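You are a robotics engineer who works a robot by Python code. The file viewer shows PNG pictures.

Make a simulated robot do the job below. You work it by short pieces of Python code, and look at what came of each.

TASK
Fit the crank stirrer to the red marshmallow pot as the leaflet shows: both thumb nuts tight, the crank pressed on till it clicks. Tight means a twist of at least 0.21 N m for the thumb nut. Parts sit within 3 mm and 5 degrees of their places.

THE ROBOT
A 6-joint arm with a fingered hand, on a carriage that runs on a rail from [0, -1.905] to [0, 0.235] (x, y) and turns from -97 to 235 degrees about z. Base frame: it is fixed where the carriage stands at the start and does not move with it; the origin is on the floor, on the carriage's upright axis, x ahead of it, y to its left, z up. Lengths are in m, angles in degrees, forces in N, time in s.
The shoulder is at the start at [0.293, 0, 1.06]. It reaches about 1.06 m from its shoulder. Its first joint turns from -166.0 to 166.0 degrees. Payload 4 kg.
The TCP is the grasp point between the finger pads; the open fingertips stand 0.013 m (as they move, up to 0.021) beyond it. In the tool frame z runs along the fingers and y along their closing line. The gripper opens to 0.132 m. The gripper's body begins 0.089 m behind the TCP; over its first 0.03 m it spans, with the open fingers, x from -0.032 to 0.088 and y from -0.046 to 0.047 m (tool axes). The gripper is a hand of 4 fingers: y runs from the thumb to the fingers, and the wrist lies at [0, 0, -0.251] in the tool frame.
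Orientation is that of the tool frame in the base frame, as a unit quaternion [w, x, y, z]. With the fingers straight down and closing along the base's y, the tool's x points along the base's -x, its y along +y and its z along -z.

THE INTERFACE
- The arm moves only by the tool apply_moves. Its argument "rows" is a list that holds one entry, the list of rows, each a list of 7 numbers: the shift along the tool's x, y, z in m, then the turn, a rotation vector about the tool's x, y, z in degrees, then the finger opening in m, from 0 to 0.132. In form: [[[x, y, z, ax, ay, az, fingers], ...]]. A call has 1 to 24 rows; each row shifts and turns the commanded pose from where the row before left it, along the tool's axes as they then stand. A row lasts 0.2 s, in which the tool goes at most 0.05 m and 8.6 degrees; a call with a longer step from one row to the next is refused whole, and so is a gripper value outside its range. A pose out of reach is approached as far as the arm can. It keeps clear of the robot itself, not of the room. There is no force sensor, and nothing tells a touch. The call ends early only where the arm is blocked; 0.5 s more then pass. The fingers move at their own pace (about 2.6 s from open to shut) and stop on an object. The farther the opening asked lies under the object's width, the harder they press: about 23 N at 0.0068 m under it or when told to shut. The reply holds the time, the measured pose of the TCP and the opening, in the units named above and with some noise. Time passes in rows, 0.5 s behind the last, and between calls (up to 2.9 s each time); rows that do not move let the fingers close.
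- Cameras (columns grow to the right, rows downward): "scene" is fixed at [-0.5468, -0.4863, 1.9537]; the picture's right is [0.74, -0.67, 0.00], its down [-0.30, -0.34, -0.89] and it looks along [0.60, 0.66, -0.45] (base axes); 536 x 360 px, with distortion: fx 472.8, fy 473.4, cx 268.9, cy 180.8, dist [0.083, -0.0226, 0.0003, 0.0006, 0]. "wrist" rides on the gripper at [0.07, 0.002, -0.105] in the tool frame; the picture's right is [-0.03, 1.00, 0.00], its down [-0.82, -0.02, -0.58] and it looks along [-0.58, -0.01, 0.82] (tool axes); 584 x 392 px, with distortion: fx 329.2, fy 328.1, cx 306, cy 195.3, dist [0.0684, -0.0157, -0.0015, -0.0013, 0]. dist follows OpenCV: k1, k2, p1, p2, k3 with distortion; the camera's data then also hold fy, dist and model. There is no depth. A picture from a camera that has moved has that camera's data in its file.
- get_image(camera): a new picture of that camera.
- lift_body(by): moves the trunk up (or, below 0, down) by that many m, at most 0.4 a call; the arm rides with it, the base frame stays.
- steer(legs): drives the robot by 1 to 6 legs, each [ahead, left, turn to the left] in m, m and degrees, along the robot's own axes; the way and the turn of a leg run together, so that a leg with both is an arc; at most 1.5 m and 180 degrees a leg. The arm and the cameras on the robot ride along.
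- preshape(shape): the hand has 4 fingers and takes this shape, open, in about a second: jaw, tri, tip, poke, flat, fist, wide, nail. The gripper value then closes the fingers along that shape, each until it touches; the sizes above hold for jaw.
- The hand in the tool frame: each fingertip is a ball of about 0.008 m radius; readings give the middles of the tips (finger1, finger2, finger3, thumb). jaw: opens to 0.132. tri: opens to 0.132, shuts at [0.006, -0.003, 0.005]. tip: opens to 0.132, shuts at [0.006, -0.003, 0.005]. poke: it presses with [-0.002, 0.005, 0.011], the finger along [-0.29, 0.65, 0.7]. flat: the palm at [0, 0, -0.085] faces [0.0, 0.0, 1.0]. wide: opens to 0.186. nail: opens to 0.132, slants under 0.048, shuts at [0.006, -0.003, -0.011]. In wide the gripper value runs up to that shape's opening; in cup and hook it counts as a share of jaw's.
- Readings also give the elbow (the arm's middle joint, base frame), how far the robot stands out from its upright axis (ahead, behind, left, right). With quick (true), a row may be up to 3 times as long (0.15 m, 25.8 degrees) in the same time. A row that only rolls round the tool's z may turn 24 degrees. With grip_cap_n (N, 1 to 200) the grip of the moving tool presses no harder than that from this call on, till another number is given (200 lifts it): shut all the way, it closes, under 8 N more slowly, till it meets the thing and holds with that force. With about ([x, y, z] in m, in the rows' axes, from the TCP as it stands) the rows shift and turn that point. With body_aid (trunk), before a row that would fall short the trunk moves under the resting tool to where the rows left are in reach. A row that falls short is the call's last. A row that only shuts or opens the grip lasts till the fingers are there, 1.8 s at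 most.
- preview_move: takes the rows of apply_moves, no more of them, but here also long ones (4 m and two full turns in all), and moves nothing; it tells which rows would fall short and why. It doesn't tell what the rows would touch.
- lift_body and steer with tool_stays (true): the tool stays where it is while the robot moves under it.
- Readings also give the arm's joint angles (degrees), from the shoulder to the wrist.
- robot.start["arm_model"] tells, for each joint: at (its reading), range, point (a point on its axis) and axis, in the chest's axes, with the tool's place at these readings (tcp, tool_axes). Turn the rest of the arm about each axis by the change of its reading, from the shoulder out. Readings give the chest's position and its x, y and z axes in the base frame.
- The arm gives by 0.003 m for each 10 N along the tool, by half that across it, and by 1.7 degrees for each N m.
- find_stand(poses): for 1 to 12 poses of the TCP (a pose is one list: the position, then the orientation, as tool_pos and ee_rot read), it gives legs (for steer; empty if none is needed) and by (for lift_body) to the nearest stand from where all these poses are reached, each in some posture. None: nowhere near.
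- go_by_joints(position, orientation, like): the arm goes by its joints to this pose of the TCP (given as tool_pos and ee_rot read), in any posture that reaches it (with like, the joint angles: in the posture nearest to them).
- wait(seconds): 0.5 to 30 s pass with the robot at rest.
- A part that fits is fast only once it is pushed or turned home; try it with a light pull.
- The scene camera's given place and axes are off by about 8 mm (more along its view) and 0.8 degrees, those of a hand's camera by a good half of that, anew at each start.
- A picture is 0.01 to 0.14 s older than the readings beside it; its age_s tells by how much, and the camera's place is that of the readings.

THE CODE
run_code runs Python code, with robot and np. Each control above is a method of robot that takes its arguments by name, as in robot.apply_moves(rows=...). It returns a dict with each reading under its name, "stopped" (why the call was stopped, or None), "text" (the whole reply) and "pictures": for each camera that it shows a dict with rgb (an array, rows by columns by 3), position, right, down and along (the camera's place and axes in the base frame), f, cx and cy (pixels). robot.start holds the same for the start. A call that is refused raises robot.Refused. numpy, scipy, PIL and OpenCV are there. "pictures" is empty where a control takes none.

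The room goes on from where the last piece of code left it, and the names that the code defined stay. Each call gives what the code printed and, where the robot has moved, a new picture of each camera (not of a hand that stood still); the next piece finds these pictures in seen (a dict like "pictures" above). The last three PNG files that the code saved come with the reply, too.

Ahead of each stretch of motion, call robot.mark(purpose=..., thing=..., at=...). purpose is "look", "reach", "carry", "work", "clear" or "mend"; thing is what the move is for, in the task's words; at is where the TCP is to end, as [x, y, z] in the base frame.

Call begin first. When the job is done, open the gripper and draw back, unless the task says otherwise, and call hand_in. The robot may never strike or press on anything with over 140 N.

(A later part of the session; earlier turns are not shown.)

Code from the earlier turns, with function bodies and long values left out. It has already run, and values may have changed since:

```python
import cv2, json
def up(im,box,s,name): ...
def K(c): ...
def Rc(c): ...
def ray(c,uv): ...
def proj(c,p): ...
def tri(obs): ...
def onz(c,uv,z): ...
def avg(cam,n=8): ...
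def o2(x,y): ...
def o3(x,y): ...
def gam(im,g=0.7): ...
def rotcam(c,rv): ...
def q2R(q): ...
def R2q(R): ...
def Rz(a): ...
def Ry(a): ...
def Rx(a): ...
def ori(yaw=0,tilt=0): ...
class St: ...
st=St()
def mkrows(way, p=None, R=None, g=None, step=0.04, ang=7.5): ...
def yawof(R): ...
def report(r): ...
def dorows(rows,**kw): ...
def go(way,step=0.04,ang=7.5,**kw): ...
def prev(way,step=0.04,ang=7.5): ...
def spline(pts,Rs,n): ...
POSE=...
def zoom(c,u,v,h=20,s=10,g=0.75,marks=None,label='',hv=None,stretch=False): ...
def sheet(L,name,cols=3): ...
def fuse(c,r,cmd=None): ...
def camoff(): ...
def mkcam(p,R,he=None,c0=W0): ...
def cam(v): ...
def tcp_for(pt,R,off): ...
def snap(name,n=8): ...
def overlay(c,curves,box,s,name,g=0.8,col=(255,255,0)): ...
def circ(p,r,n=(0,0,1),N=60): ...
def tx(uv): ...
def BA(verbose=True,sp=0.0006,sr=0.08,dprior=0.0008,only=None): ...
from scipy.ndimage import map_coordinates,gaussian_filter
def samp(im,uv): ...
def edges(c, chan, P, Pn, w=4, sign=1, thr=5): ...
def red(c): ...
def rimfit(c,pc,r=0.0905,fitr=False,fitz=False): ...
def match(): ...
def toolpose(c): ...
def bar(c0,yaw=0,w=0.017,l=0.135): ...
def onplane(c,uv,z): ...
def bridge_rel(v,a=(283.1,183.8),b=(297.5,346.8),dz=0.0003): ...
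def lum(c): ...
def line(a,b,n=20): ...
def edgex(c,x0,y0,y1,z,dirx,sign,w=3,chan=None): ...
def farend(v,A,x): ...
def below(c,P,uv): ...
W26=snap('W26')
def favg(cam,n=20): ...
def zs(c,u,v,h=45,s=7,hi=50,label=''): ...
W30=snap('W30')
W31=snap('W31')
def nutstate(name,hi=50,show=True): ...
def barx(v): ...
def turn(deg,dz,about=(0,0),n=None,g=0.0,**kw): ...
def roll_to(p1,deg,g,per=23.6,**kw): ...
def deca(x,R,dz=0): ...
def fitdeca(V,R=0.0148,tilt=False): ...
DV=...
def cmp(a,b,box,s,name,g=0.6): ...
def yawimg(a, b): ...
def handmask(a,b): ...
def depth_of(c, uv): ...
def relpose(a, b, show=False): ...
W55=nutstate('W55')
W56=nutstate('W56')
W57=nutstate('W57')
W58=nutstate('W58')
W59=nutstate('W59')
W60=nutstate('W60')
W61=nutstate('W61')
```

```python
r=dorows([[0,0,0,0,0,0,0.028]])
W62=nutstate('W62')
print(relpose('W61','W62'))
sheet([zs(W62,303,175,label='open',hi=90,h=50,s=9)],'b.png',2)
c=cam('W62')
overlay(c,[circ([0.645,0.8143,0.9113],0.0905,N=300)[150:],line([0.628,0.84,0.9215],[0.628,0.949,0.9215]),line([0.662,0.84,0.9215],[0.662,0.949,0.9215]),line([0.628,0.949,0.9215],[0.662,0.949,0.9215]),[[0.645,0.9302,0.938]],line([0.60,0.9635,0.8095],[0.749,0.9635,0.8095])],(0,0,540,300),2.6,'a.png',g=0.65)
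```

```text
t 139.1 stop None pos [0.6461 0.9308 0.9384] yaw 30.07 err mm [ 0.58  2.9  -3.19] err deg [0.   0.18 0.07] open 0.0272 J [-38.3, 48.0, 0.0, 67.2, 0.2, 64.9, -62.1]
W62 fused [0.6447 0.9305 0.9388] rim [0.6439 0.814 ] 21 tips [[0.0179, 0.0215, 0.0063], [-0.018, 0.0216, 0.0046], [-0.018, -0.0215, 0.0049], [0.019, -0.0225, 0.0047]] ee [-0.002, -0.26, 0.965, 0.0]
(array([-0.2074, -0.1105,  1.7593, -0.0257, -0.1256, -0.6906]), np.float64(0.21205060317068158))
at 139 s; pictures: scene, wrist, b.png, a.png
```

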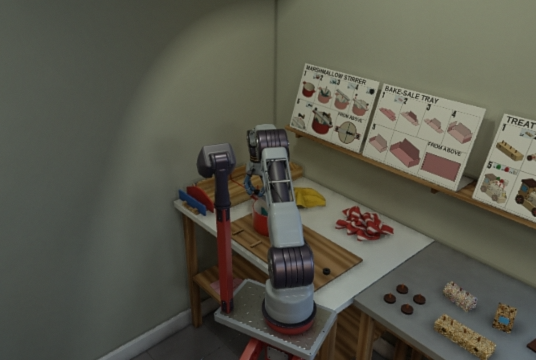

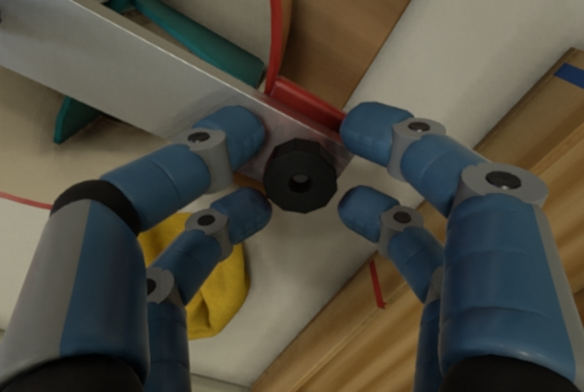

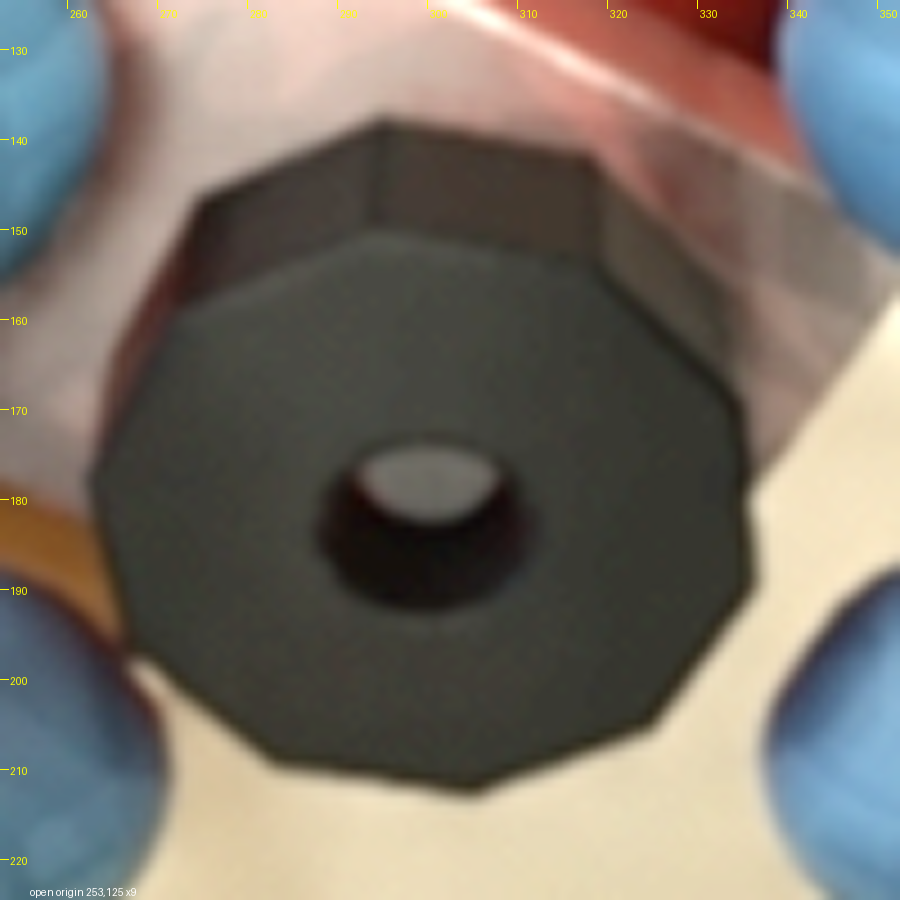

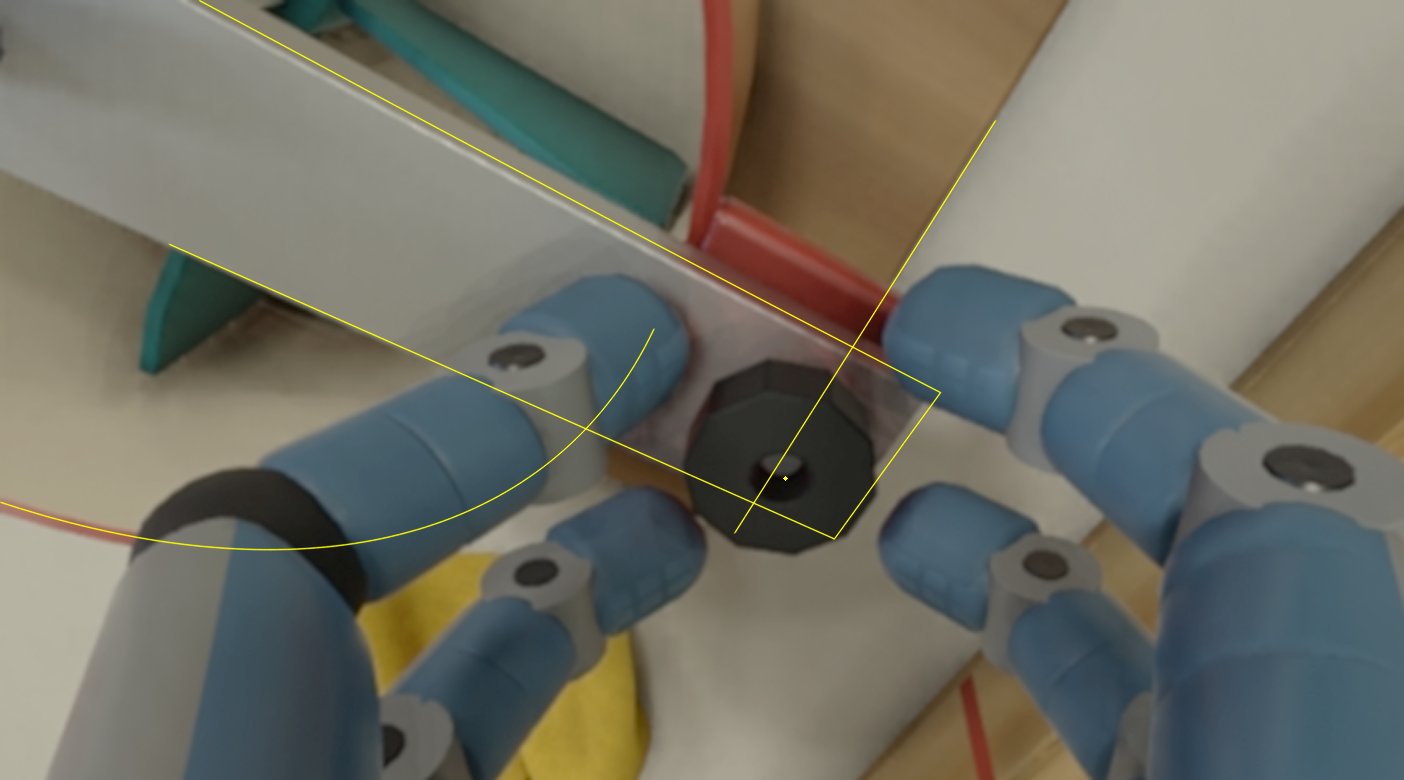

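```python
DV['W62']=[(294,149.7),(319.3,154.3),(335,170),(337,189.5),(325,205.7),(305,213.3),(283,209.7),(267,197),(262.3,178),(272.3,159)]
DV['W59']=[(291.5,150.5),(317.5,152),(335.3,165),(340.3,184.5),(331.3,201.5),(312.5,211.3),(290.3,210.3),(272.5,199),(265.5,180.5),(272.3,161.5)]
def nutfit(v):
    x,e=fitdeca(DV[v]);p,R=POSE[v];print(v,x,round(e,2),'world',p+R@x[:3],'nut angle',round((yawof(R)-x[3])%36,1))
nutfit('W59');nutfit('W62')
r=dorows([[0,-0.0005,-0.003,0,0,0,0.02],[0,0,0,0,0,0,0.0]],grip_cap_n=16)
r=roll_to(st.p,12,0.0,per=6)
W63=nutstate('W63')
r=roll_to(st.p,12,0.0,per=6)
W64=nutstate('W64')
sheet([zs(W61,303,180,label='W61',hi=60),zs(W63,303,180,label='12',hi=60),zs(W64,303,180,label='24',hi=60)],'b.png',2)
```

```text
W59 [ -0.0006   0.       0.0022 -13.5853] 0.3 world [0.645  0.9305 0.9364] nut angle 36.0
W62 [-0.0001 -0.0011  0.0007 -5.9543] 0.23 world [0.6453 0.9296 0.9381] nut angle 0.1
t 140.8 stop None pos [0.6445 0.9308 0.9414] yaw 29.97 err mm [-1.21  3.33 -3.2 ] err deg [ 0.11  0.06 -0.03] open 0.0004 J [-38.2, 47.9, 0.0, 67.1, 0.2, 65.1, -62.1]
t 141.8 stop None pos [0.6468 0.9296 0.9407] yaw 18.51 err mm [ 1.03  2.19 -3.9 ] err deg [0.16 0.21 0.51] open 0.0004 J [-38.2, 47.8, 0.0, 67.2, 0.2, 64.9, -50.6]
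W63 fused [0.6461 0.9301 0.9404] rim [0.6443 0.8138] 21 tips [[0.0178, 0.0056, 0.0055], [-0.018, 0.0039, 0.0036], [-0.0186, -0.0038, 0.0038], [0.0191, -0.002, 0.0021]] ee [-0.001, -0.161, 0.987, 0.002]
t 142.6 stop None pos [0.6467 0.93   0.9397] yaw 6.80 err mm [ 0.94  2.51 -4.87] err deg [-0.1   0.14  0.8 ] open 0.0004 J [-38.2, 48.0, 0.0, 66.9, 0.1, 65.2, -38.9]
W64 fused [0.6456 0.9303 0.9401] rim [0.6439 0.8141] 22 tips [[0.0183, 0.0028, 0.004], [-0.0179, 0.0053, 0.0037], [-0.0178, -0.0016, 0.0033], [0.0185, -0.003, 0.0018]] ee [-0.001, -0.061, 0.998, -0.001]
at 143 s; pictures: scene, wrist, b.png
```

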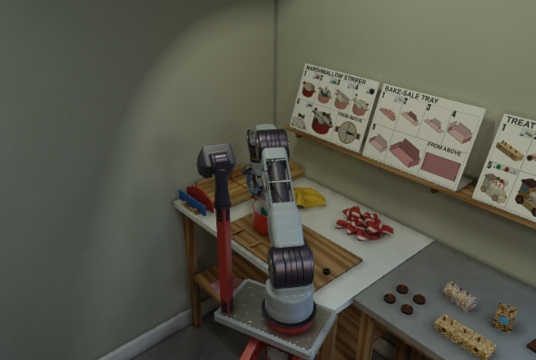

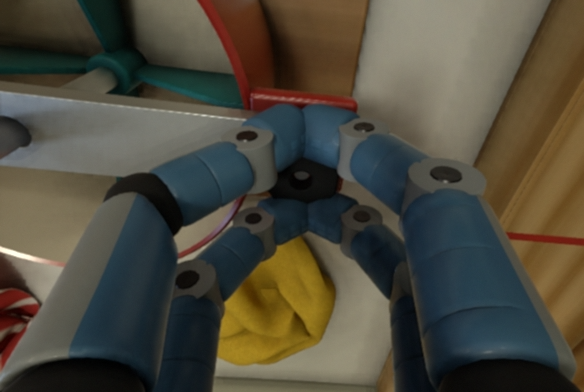

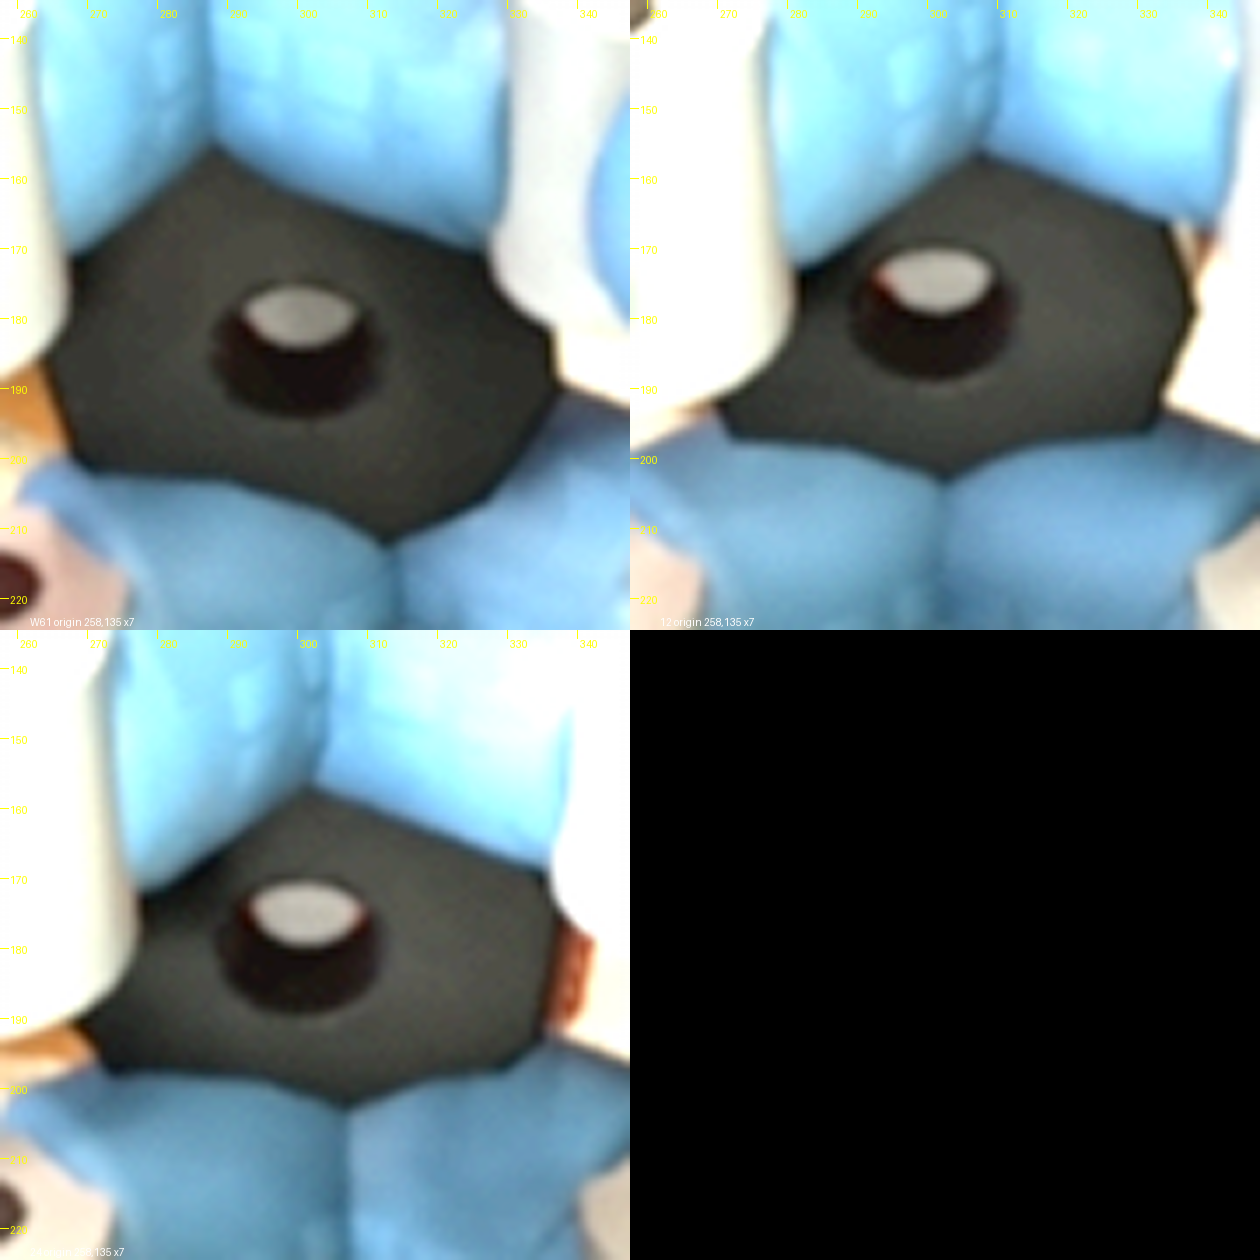

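```python
robot.mark(purpose='clear',thing='thumb nut',at=[0.64,0.92,0.99])
r=dorows([[0,0,0,0,0,0,0.028]])
W65=nutstate('W65');print(relpose('W64','W65'))
robot.mark(purpose='reach',thing='second thumb nut',at=[0.571,0.439,0.83])
p0=st.p.copy()
pts=[p0,p0+[-0.002,-0.002,0.03],[0.625,0.88,1.0],[0.595,0.72,1.0],[0.575,0.53,0.96],[0.570,0.445,0.915],[0.570,0.438,0.895]]
Rs=[st.R,st.R,ori(5),ori(2),ori(-2),ori(-4),ori(-4)]
way=[(p,R,0.034,0.045) for i,(p,R) in enumerate(spline(pts,Rs,17))]
rows=mkrows(way,ang=8.5)[0];t=robot.preview_move(rows=[rows])['text'];print(len(rows),t)
r=dorows(rows)
W66=snap('W66')
up(gam(W66['rgb'],0.7),(0,0,584,392),2.5,'a.png')
u=proj(cam('W66'),[0.5712,0.4386,0.8255])[0];print(u)
sheet([zoom(W66,*u,h=45,s=10,g=0.6),zs(W65,303,175,label='first nut',hi=90,h=45,s=10)],'b.png')
```

```text
t 144.0 stop None pos [0.6451 0.9298 0.9419] yaw 6.04 err mm [-0.61  2.36 -2.74] err deg [-0.    0.2   0.04] open 0.0286 J [-38.3, 47.8, 0.0, 66.9, 0.2, 65.4, -38.2]
W65 fused [0.6455 0.9301 0.942 ] rim [0.6444 0.814 ] 11 tips [[0.0181, 0.0233, 0.0052], [-0.0175, 0.022, 0.0049], [-0.0179, -0.0237, 0.005], [0.0186, -0.0225, 0.0052]] ee [-0.001, -0.053, 0.999, -0.001]
(array([-0.802 , -0.009 ,  2.2087,  0.2081,  0.1368, -0.7331]), np.float64(0.22736120851801256))
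17 every row is in reach
fingertips at the last pose, as now bent (base frame): [[0.555, 0.464, 0.887], [0.591, 0.461, 0.887], [0.588, 0.416, 0.887], [0.551, 0.42, 0.887]]
t 147.8 stop None pos [0.5715 0.4397 0.8926] yaw -3.84 err mm [ 1.46  1.75 -2.42] err deg [ 0.04 -0.07  0.16] open 0.0339 J [0.6, 10.9, 0.0, 144.5, 0.3, 24.6, -67.3]
[302.3829 115.4913]
at 148 s; pictures: scene, wrist, a.png, b.png
```

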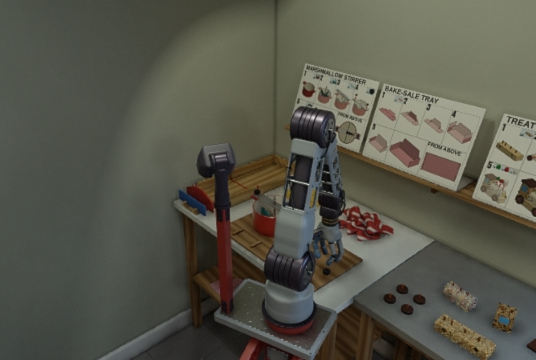

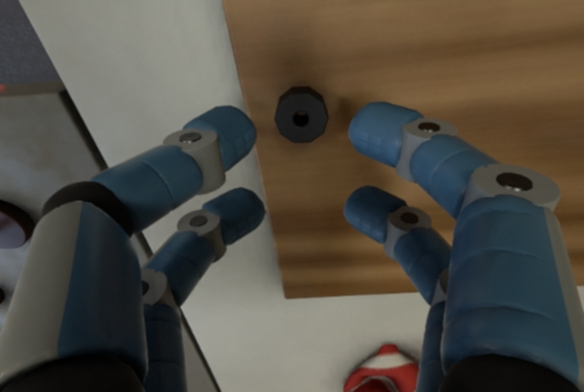

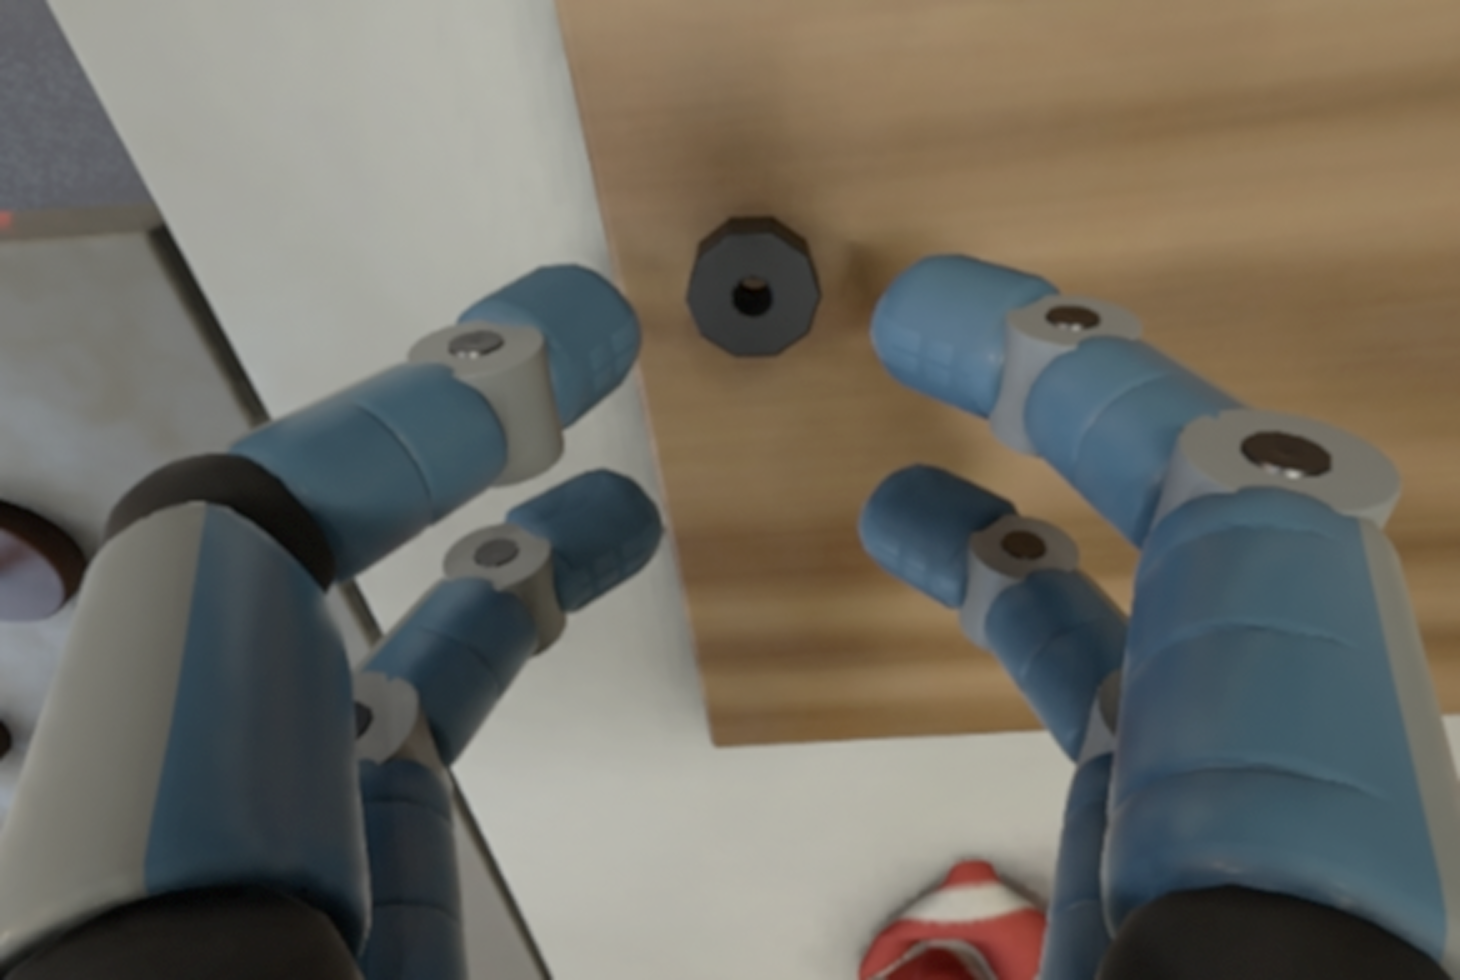

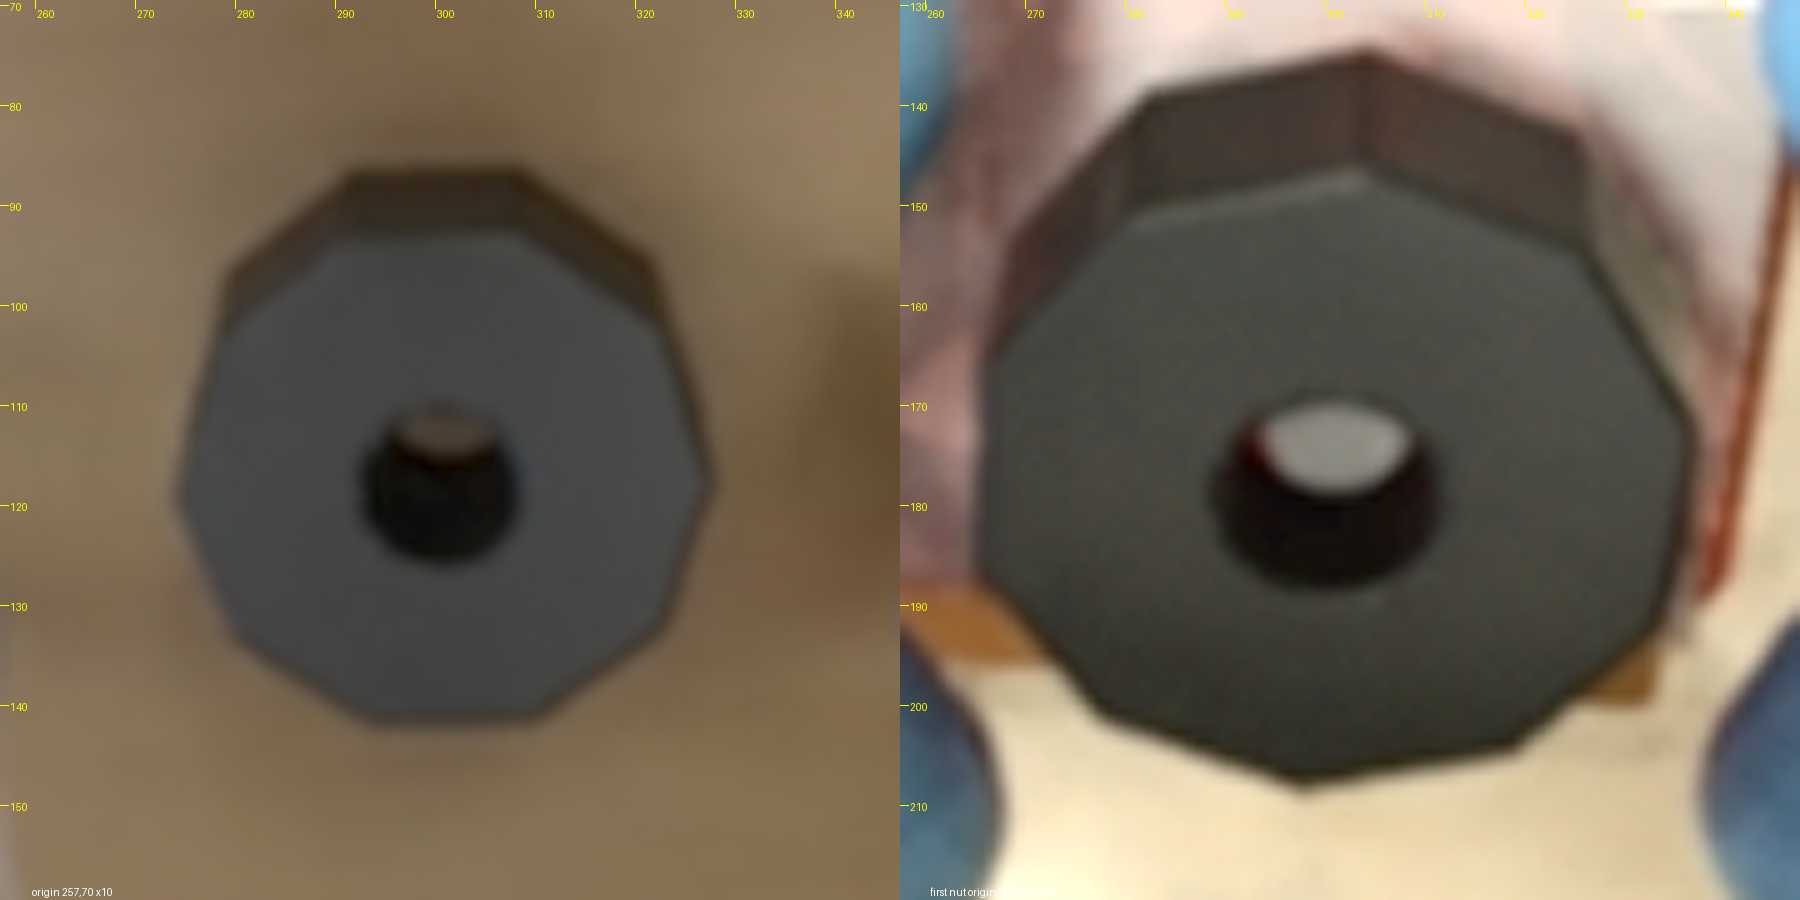

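```python
nB=onz(cam('W66'),(300.6,118.2),0.8258);off=POSE['W66'][0]-st.p;print(nB,off)
tgt=nB-off*[1,1,0];tgt[2]=0.8296
way=[(tgt+[0,0,0.014],None,0.028,0.018),(tgt,None,0.028,0.007)]
prev(way)
r=go(way)
print(r['fingertips'],r['tool_pos'])
W67=snap('W67')
ct=mkcam(np.zeros(3),np.eye(3));ct['rgb']=W67['rgb']
overlay(ct,[circ([0,0,0.002],0.0148),circ([0,0,0.002],0.0045),[[0,0,0.002]]],(190,90,420,260),6,'a.png',g=0.6)
```

```text
[0.5725 0.4375 0.8258] [ 0.0023  0.0016 -0.003 ]
5 every row is in reach
fingertips at the last pose, as now bent (base frame): [[0.555, 0.464, 0.822], [0.591, 0.462, 0.822], [0.588, 0.412, 0.822], [0.551, 0.415, 0.822]]
t 149.2 stop None pos [0.5721 0.4364 0.8273] yaw -3.95 err mm [ 1.83  0.48 -2.34] err deg [ 0.08 -0.14  0.05] open 0.0282 J [0.9, 22.0, 0.0, 146.1, 0.4, 11.9, -67.6]
[[0.0182, 0.0209, 0.0053], [-0.0175, 0.022, 0.0051], [-0.0178, -0.0205, 0.0047], [0.019, -0.0218, 0.0049]] [0.5726, 0.4389, 0.827]
at 149 s; pictures: scene, wrist, a.png
```

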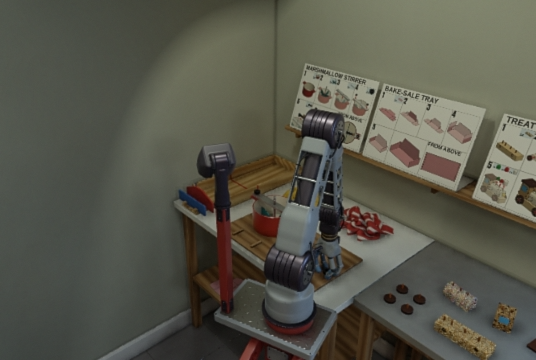

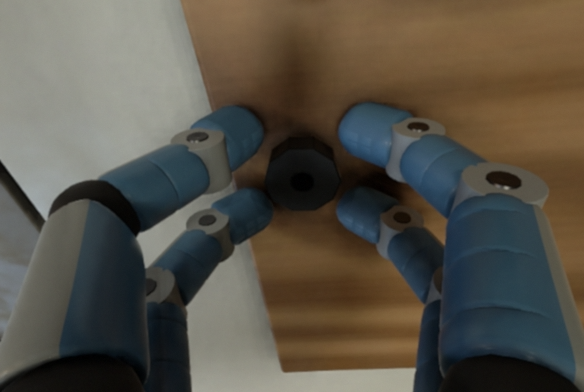

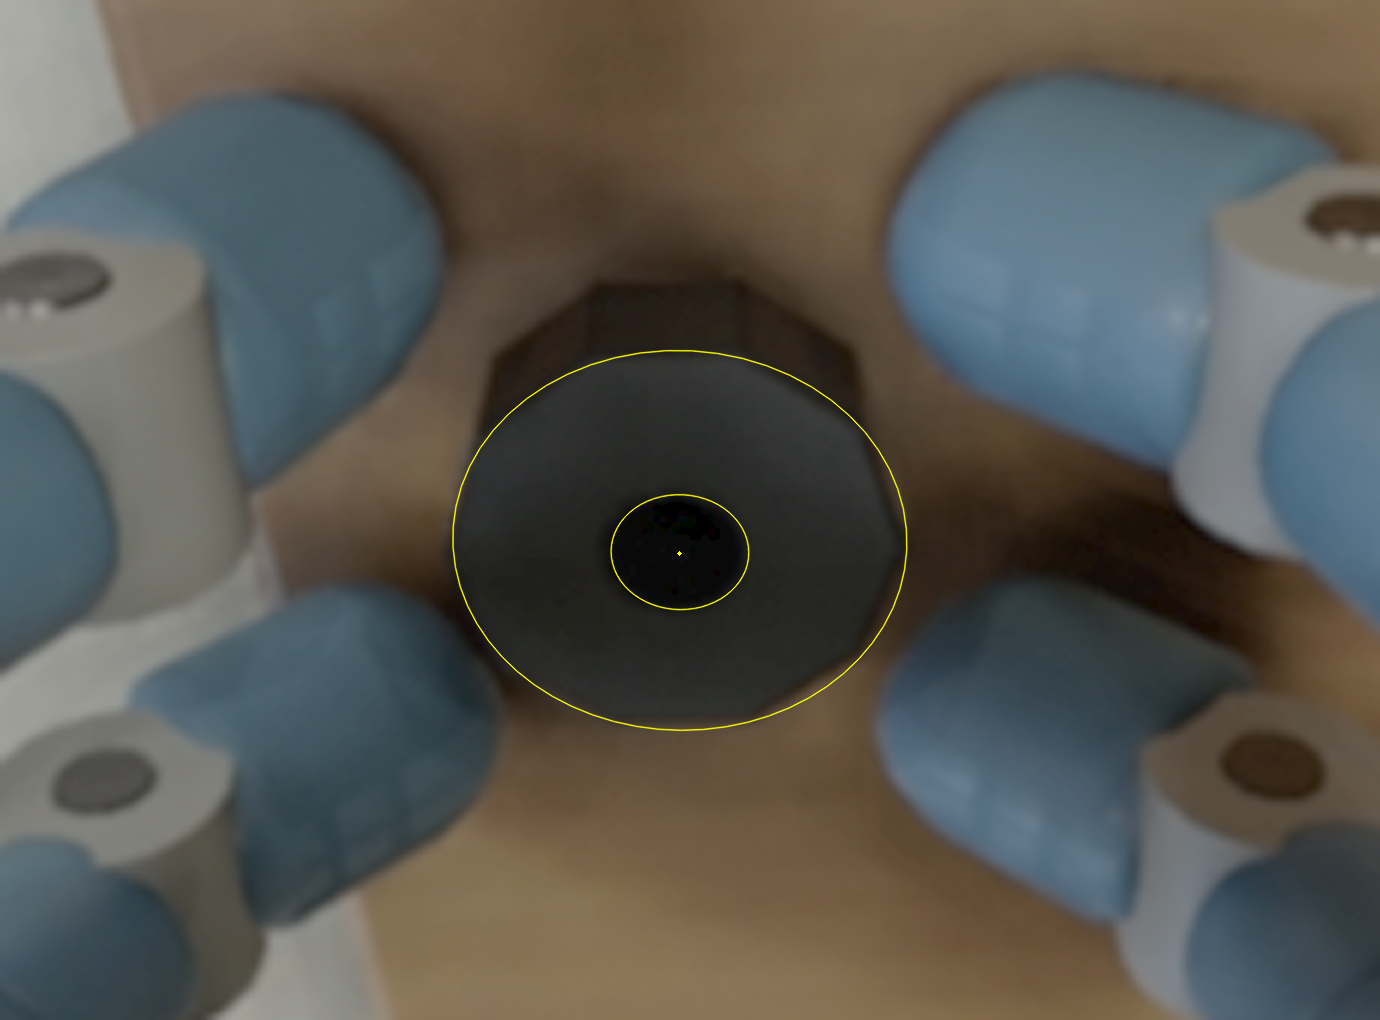

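```python
r=dorows([[0,-0.0002,0,0,0,0,0.0],[0,0,0,0,0,0,0.0],[0,0,0,0,0,0,0.0]],grip_cap_n=8)
robot.mark(purpose='carry',thing='second thumb nut',at=[0.645,0.698,0.943])
r=go([(st.p+[0.001,0.002,0.016],None,None,0.008)])
print(r['fingertips'])
W68=snap('W68',14)
sheet([zs(W67,303,175,label='open',hi=70),zs(W68,303,180,label='lifted',hi=60)],'b.png',2)
```

```text
t 150.9 stop None pos [0.5708 0.4378 0.827 ] yaw -3.94 err mm [ 0.54  2.05 -2.58] err deg [ 0.11 -0.03  0.06] open 0.0 J [1.0, 21.8, 0.0, 146.3, 0.4, 11.8, -67.7]
t 151.9 stop None pos [0.573  0.4384 0.8439] yaw -3.92 err mm [ 1.72  0.67 -1.66] err deg [ 0.11 -0.12  0.08] open 0.0 J [0.7, 19.2, 0.0, 145.7, 0.2, 15.0, -67.3]
[[0.0182, 0.0059, 0.0028], [-0.0174, 0.0061, 0.0039], [-0.0182, -0.0064, 0.0029], [0.0202, -0.0015, 0.0035]]
at 152 s; pictures: scene, wrist, b.png
```

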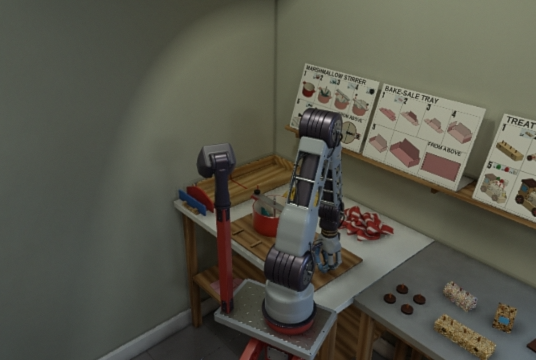

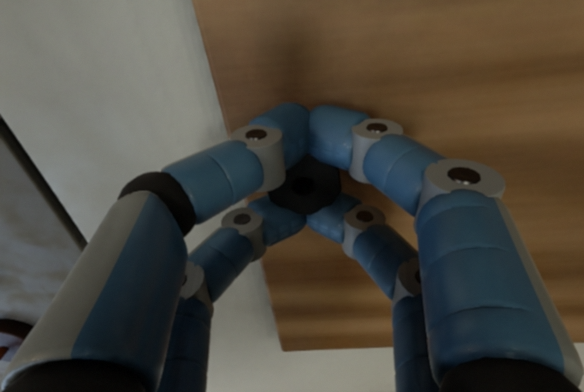

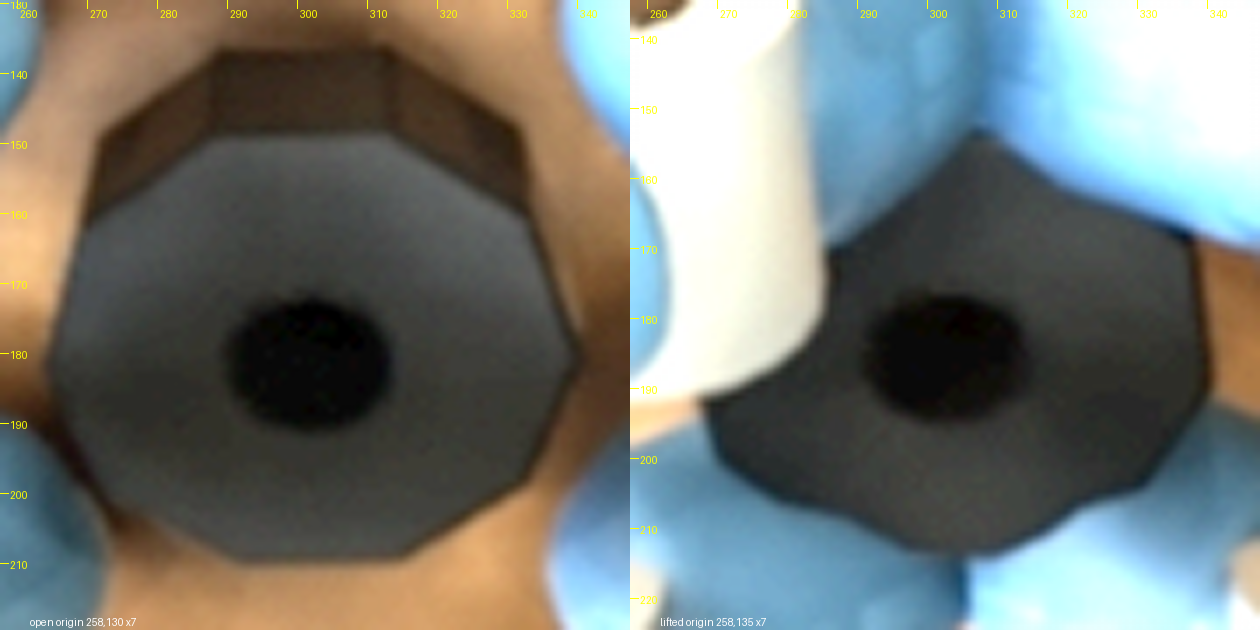

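```python
p0=st.p.copy();SN=np.array([0.6450,0.6976,0.931])
Rn=ori(121);t1=SN-Rn@np.array([0.025,-0.055,0]);t1[2]=0.965;t1[1]-=0.002;print(t1)
pts=[p0,p0+[0.0,0.012,0.045],[0.568,0.53,0.945],[0.568,0.63,0.967],t1]
Rs=[st.R,ori(8),ori(52),ori(98),Rn]
way=[(p,R,None,0.03) for p,R in spline(pts,Rs,17)]
rows=mkrows(way,ang=8.5)[0];t=robot.preview_move(rows=[rows[:24]])['text'];print(len(rows),t)
r=dorows(rows)
print(r['fingertips'],r['tool_pos'])
W69=snap('W69',14)
up(gam(W69['rgb'],0.7),(0,0,584,392),2.5,'a.png')
u=proj(cam('W69'),SN)[0];print(u)
sheet([zs(W69,303,180,label='now',hi=60),zoom(W69,*u,h=35,s=9)],'b.png',2)
```

```text
[0.585  0.6887 0.965 ]
17 every row is in reach
fingertips at the last pose, as now bent (base frame): [[0.59, 0.672, 0.959], [0.571, 0.703, 0.958], [0.581, 0.709, 0.959], [0.597, 0.674, 0.958]]
t 155.8 stop None pos [0.5858 0.6921 0.9624] yaw 121.07 err mm [ 0.86  3.39 -2.55] err deg [0.04 0.   0.07] open 0.0 J [-29.1, 18.7, 0.0, 115.7, 0.0, 45.5, -162.4]
[[0.0182, 0.0059, 0.0028], [-0.0174, 0.0061, 0.0039], [-0.0182, -0.0064, 0.0029], [0.0202, -0.0015, 0.0035]] [0.5851, 0.692, 0.9622]
[171.8397  92.3288]
at 156 s; pictures: scene, wrist, a.png, b.png
```

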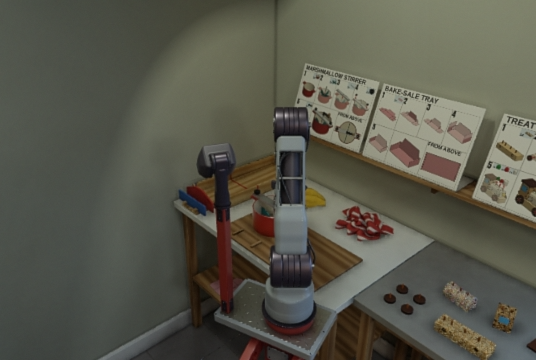

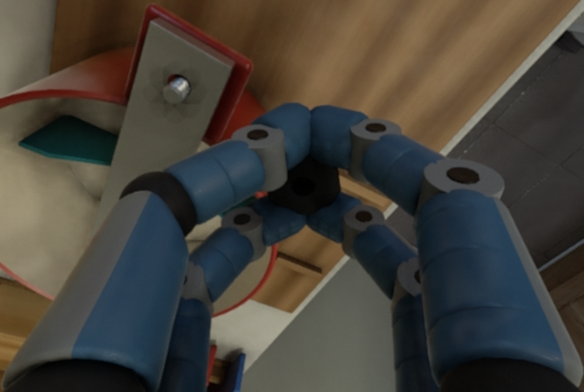

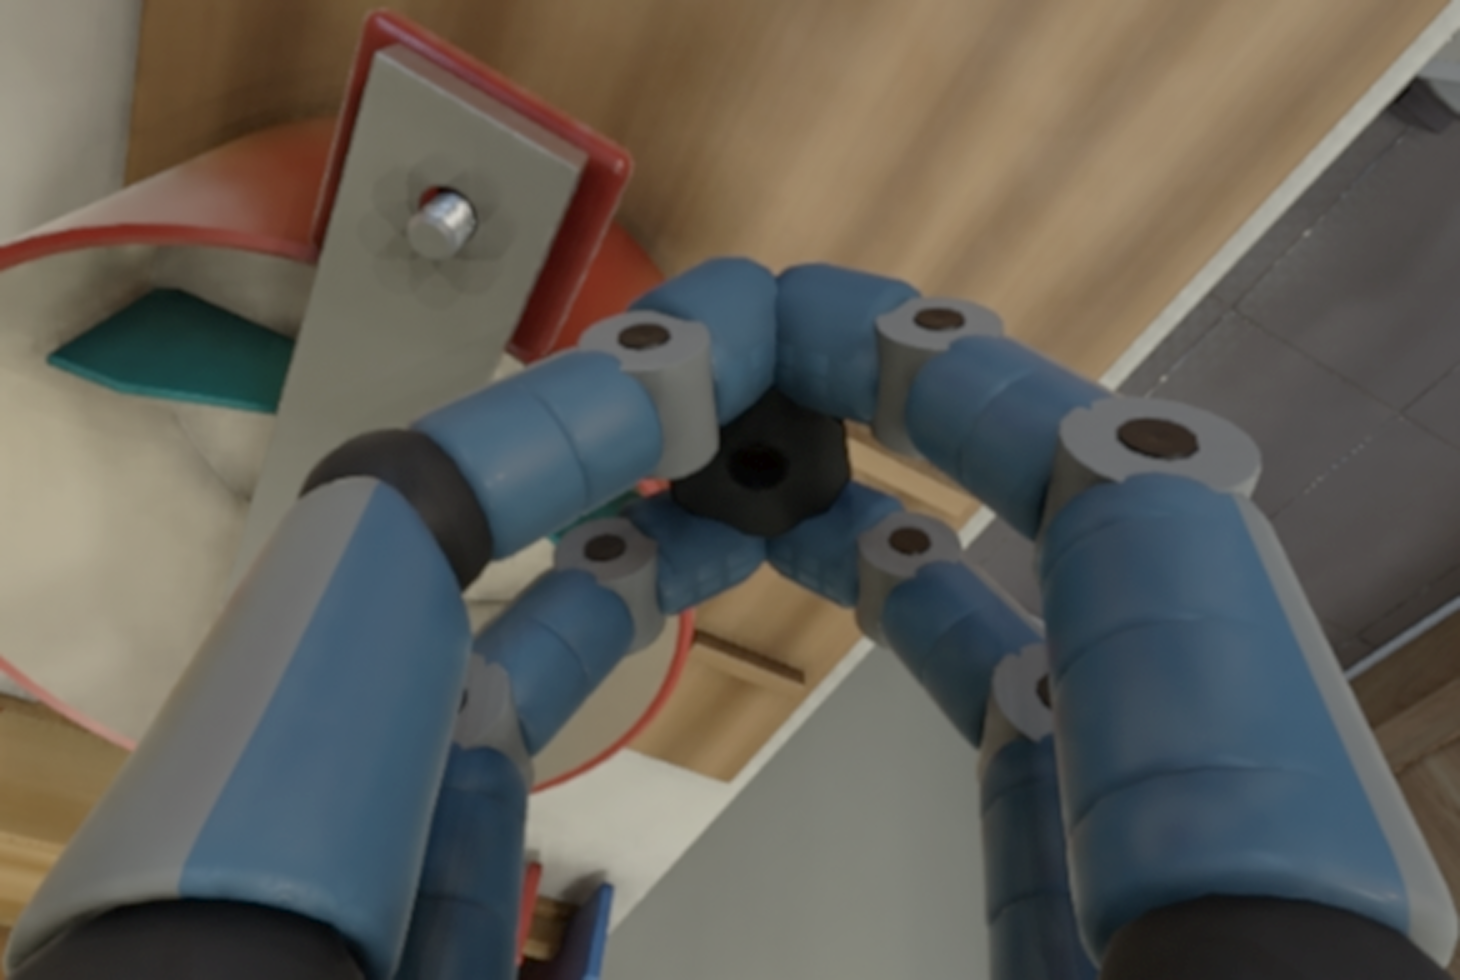

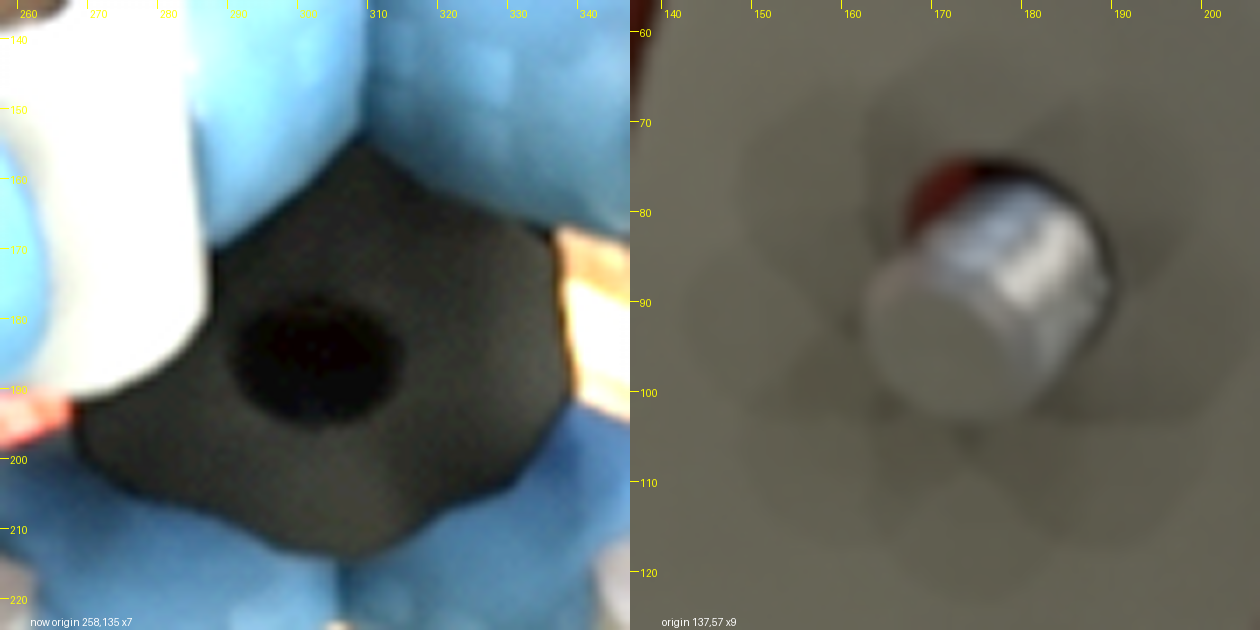

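```python
Wf=favg('wrist',30)
def holefit(c,u,v):
    Lm=gaussian_filter(lum(c),0.6);pts=[]
    for a in np.radians(np.arange(0,360,6)):
        t=np.arange(4,17,0.1);d=np.array([np.cos(a),0.82*np.sin(a)]);pr=samp(Lm,np.array([u,v])+np.outer(t,d))
        lo=pr[:25].mean();hi=pr[-12:].mean()
        if hi-lo<3 or hi>lo+40: continue
        k=np.nonzero(pr<(lo+hi)/2)[0].max();pts.append(np.array([u,v])+t[k]*d)
    e=cv2.fitEllipse(np.array(pts,np.float32));return e,min(e[1])/max(e[1]),len(pts)
print('level',holefit(W67,301.7,181.5),holefit(W26,303.4,183.3));print('nutA held',holefit(W31,298.5,181.5),holefit(W30,298.5,181.5));print('B',holefit(W68,302.7,185.3),holefit(Wf,303,186))
sheet([zs(Wf,303,186,h=20,s=16,hi=22),zs(Wf,303,183,h=45,s=7,hi=40)],'a.png')
c=cam('W69');s69=onz(c,(170.7,94.5),0.931);x69=rimfit(c,[0.645,0.8143,0.9113]);print(s69,onz(c,(180.3,86),0.9215),x69,POSE['W69'][0]-st.p)
```

```text
level (((301.7862854003906, 181.5374755859375), (19.547990798950195, 23.906415939331055), 93.79856872558594), 0.8176880569868133, 60) (((303.4511413574219, 183.29257202148438), (19.28280258178711, 23.81346893310547), 94.84323120117188), 0.8097435378253595, 60)
nutA held (((297.6216735839844, 180.71798706054688), (20.23032569885254, 27.285686492919922), 111.74835205078125), 0.7414263043776412, 48) (((297.4707336425781, 180.71533203125), (20.559276580810547, 27.39406394958496), 112.22889709472656), 0.7505011530471379, 45)
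B (((302.7134704589844, 185.6163330078125), (18.743661880493164, 23.49475860595703), 87.29454040527344), 0.7977805686303481, 60) (((302.6376953125, 186.25653076171875), (18.278629302978516, 24.065067291259766), 92.67334747314453), 0.7595503092408623, 60)
[0.6452 0.6987 0.931 ] [0.6445 0.6977 0.9215] (array([0.6456, 0.8136, 0.9113, 0.0905]), 77, np.float64(0.22470218746633214)) [ 0.0004  0.0033 -0.0027]
at 156 s; pictures: a.png
```

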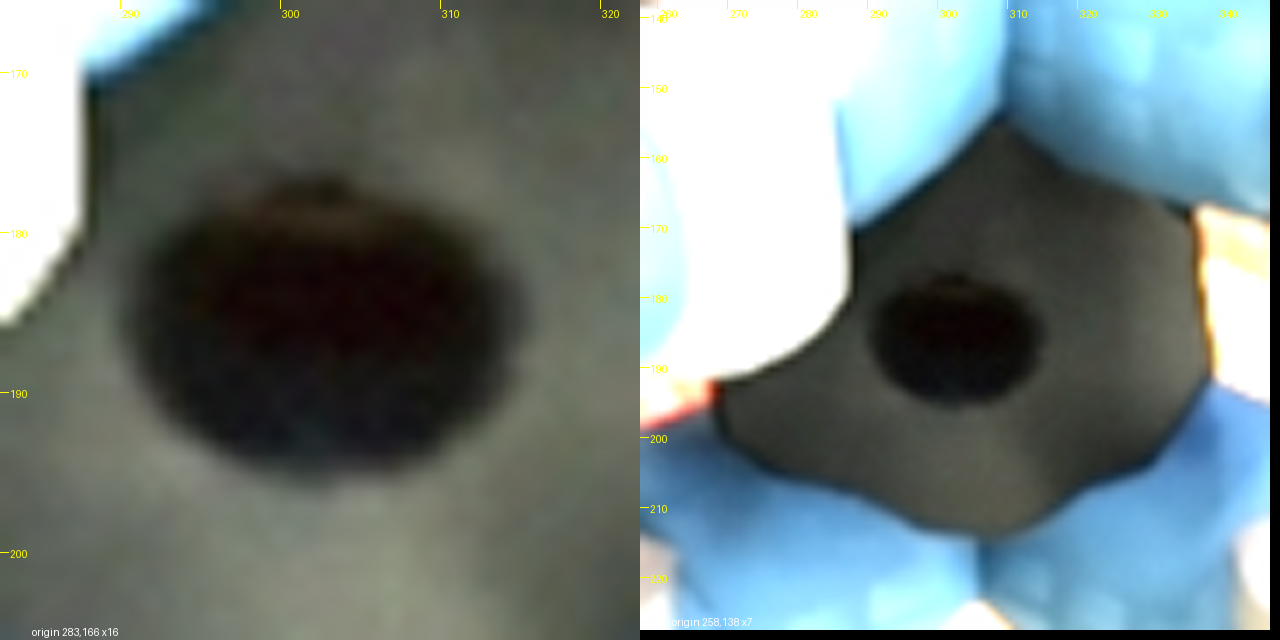

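```python
sN2=np.array([0.6451,0.6983,0.931]);nt=np.array([0.0006,0,0])
off=np.array([0.0004,0.0028,0])
tgt=sN2-Rn@nt-off;tgt[2]=0.952;print(tgt)
r=go([(tgt+[-0.008,-0.001,0.009],None,None,0.02),(tgt,None,None,0.006)])
W70=nutstate('W70')
c69=cam('W69');c=cam('W70')
K1=onz(c69,(151,21.3),0.9215);K2=onz(c69,(231.7,67.3),0.9215);K3=onz(c69,(111,163),0.9215);K4=onz(c69,(201.5,140),0.9215);L1=onz(c69,(150.5,4),0.905);L2=onz(c69,(252.5,66),0.908);print(K1,K2,K3,K4)
overlay(c,[line(K1,K2),line(K1,K3),line(K2,K4),[L1],[L2],circ(x69[0][:3],0.0905,N=300)],(120,30,500,330),3.6,'a.png',g=0.7)
overlay(c69,[line(K1,K2),line(K1,K3),line(K2,K4),[L1],[L2],circ(x69[0][:3],0.0905,N=300)],(0,0,330,200),4,'b.png',g=0.7)
p,R=POSE['W70'];print('nut-stud mm',(p+R@nt-sN2)*1e3)
```

```text
[0.6444 0.696  0.952 ]
t 157.5 stop None pos [0.646  0.6993 0.9494] yaw 121.02 err mm [ 1.58  3.27 -2.58] err deg [ 0.13 -0.04  0.02] open 0.0 J [-24.6, 24.8, 0.0, 108.2, 0.1, 46.9, -166.8]
W70 fused [0.6454 0.6988 0.9492] rim [0.6457 0.813 ] 122 tips [[0.0182, 0.0059, 0.0028], [-0.0174, 0.0061, 0.0039], [-0.0182, -0.0064, 0.0029], [0.0202, -0.0015, 0.0035]] ee [-0.001, 0.871, -0.492, -0.001]
[0.6613 0.679  0.9215] [0.6281 0.679  0.9215] [0.6626 0.7534 0.9215] [0.628  0.7181 0.9215]
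nut-stud mm [ 0.6008 -0.0528 18.2049]
at 158 s; pictures: scene, wrist, a.png, b.png
```

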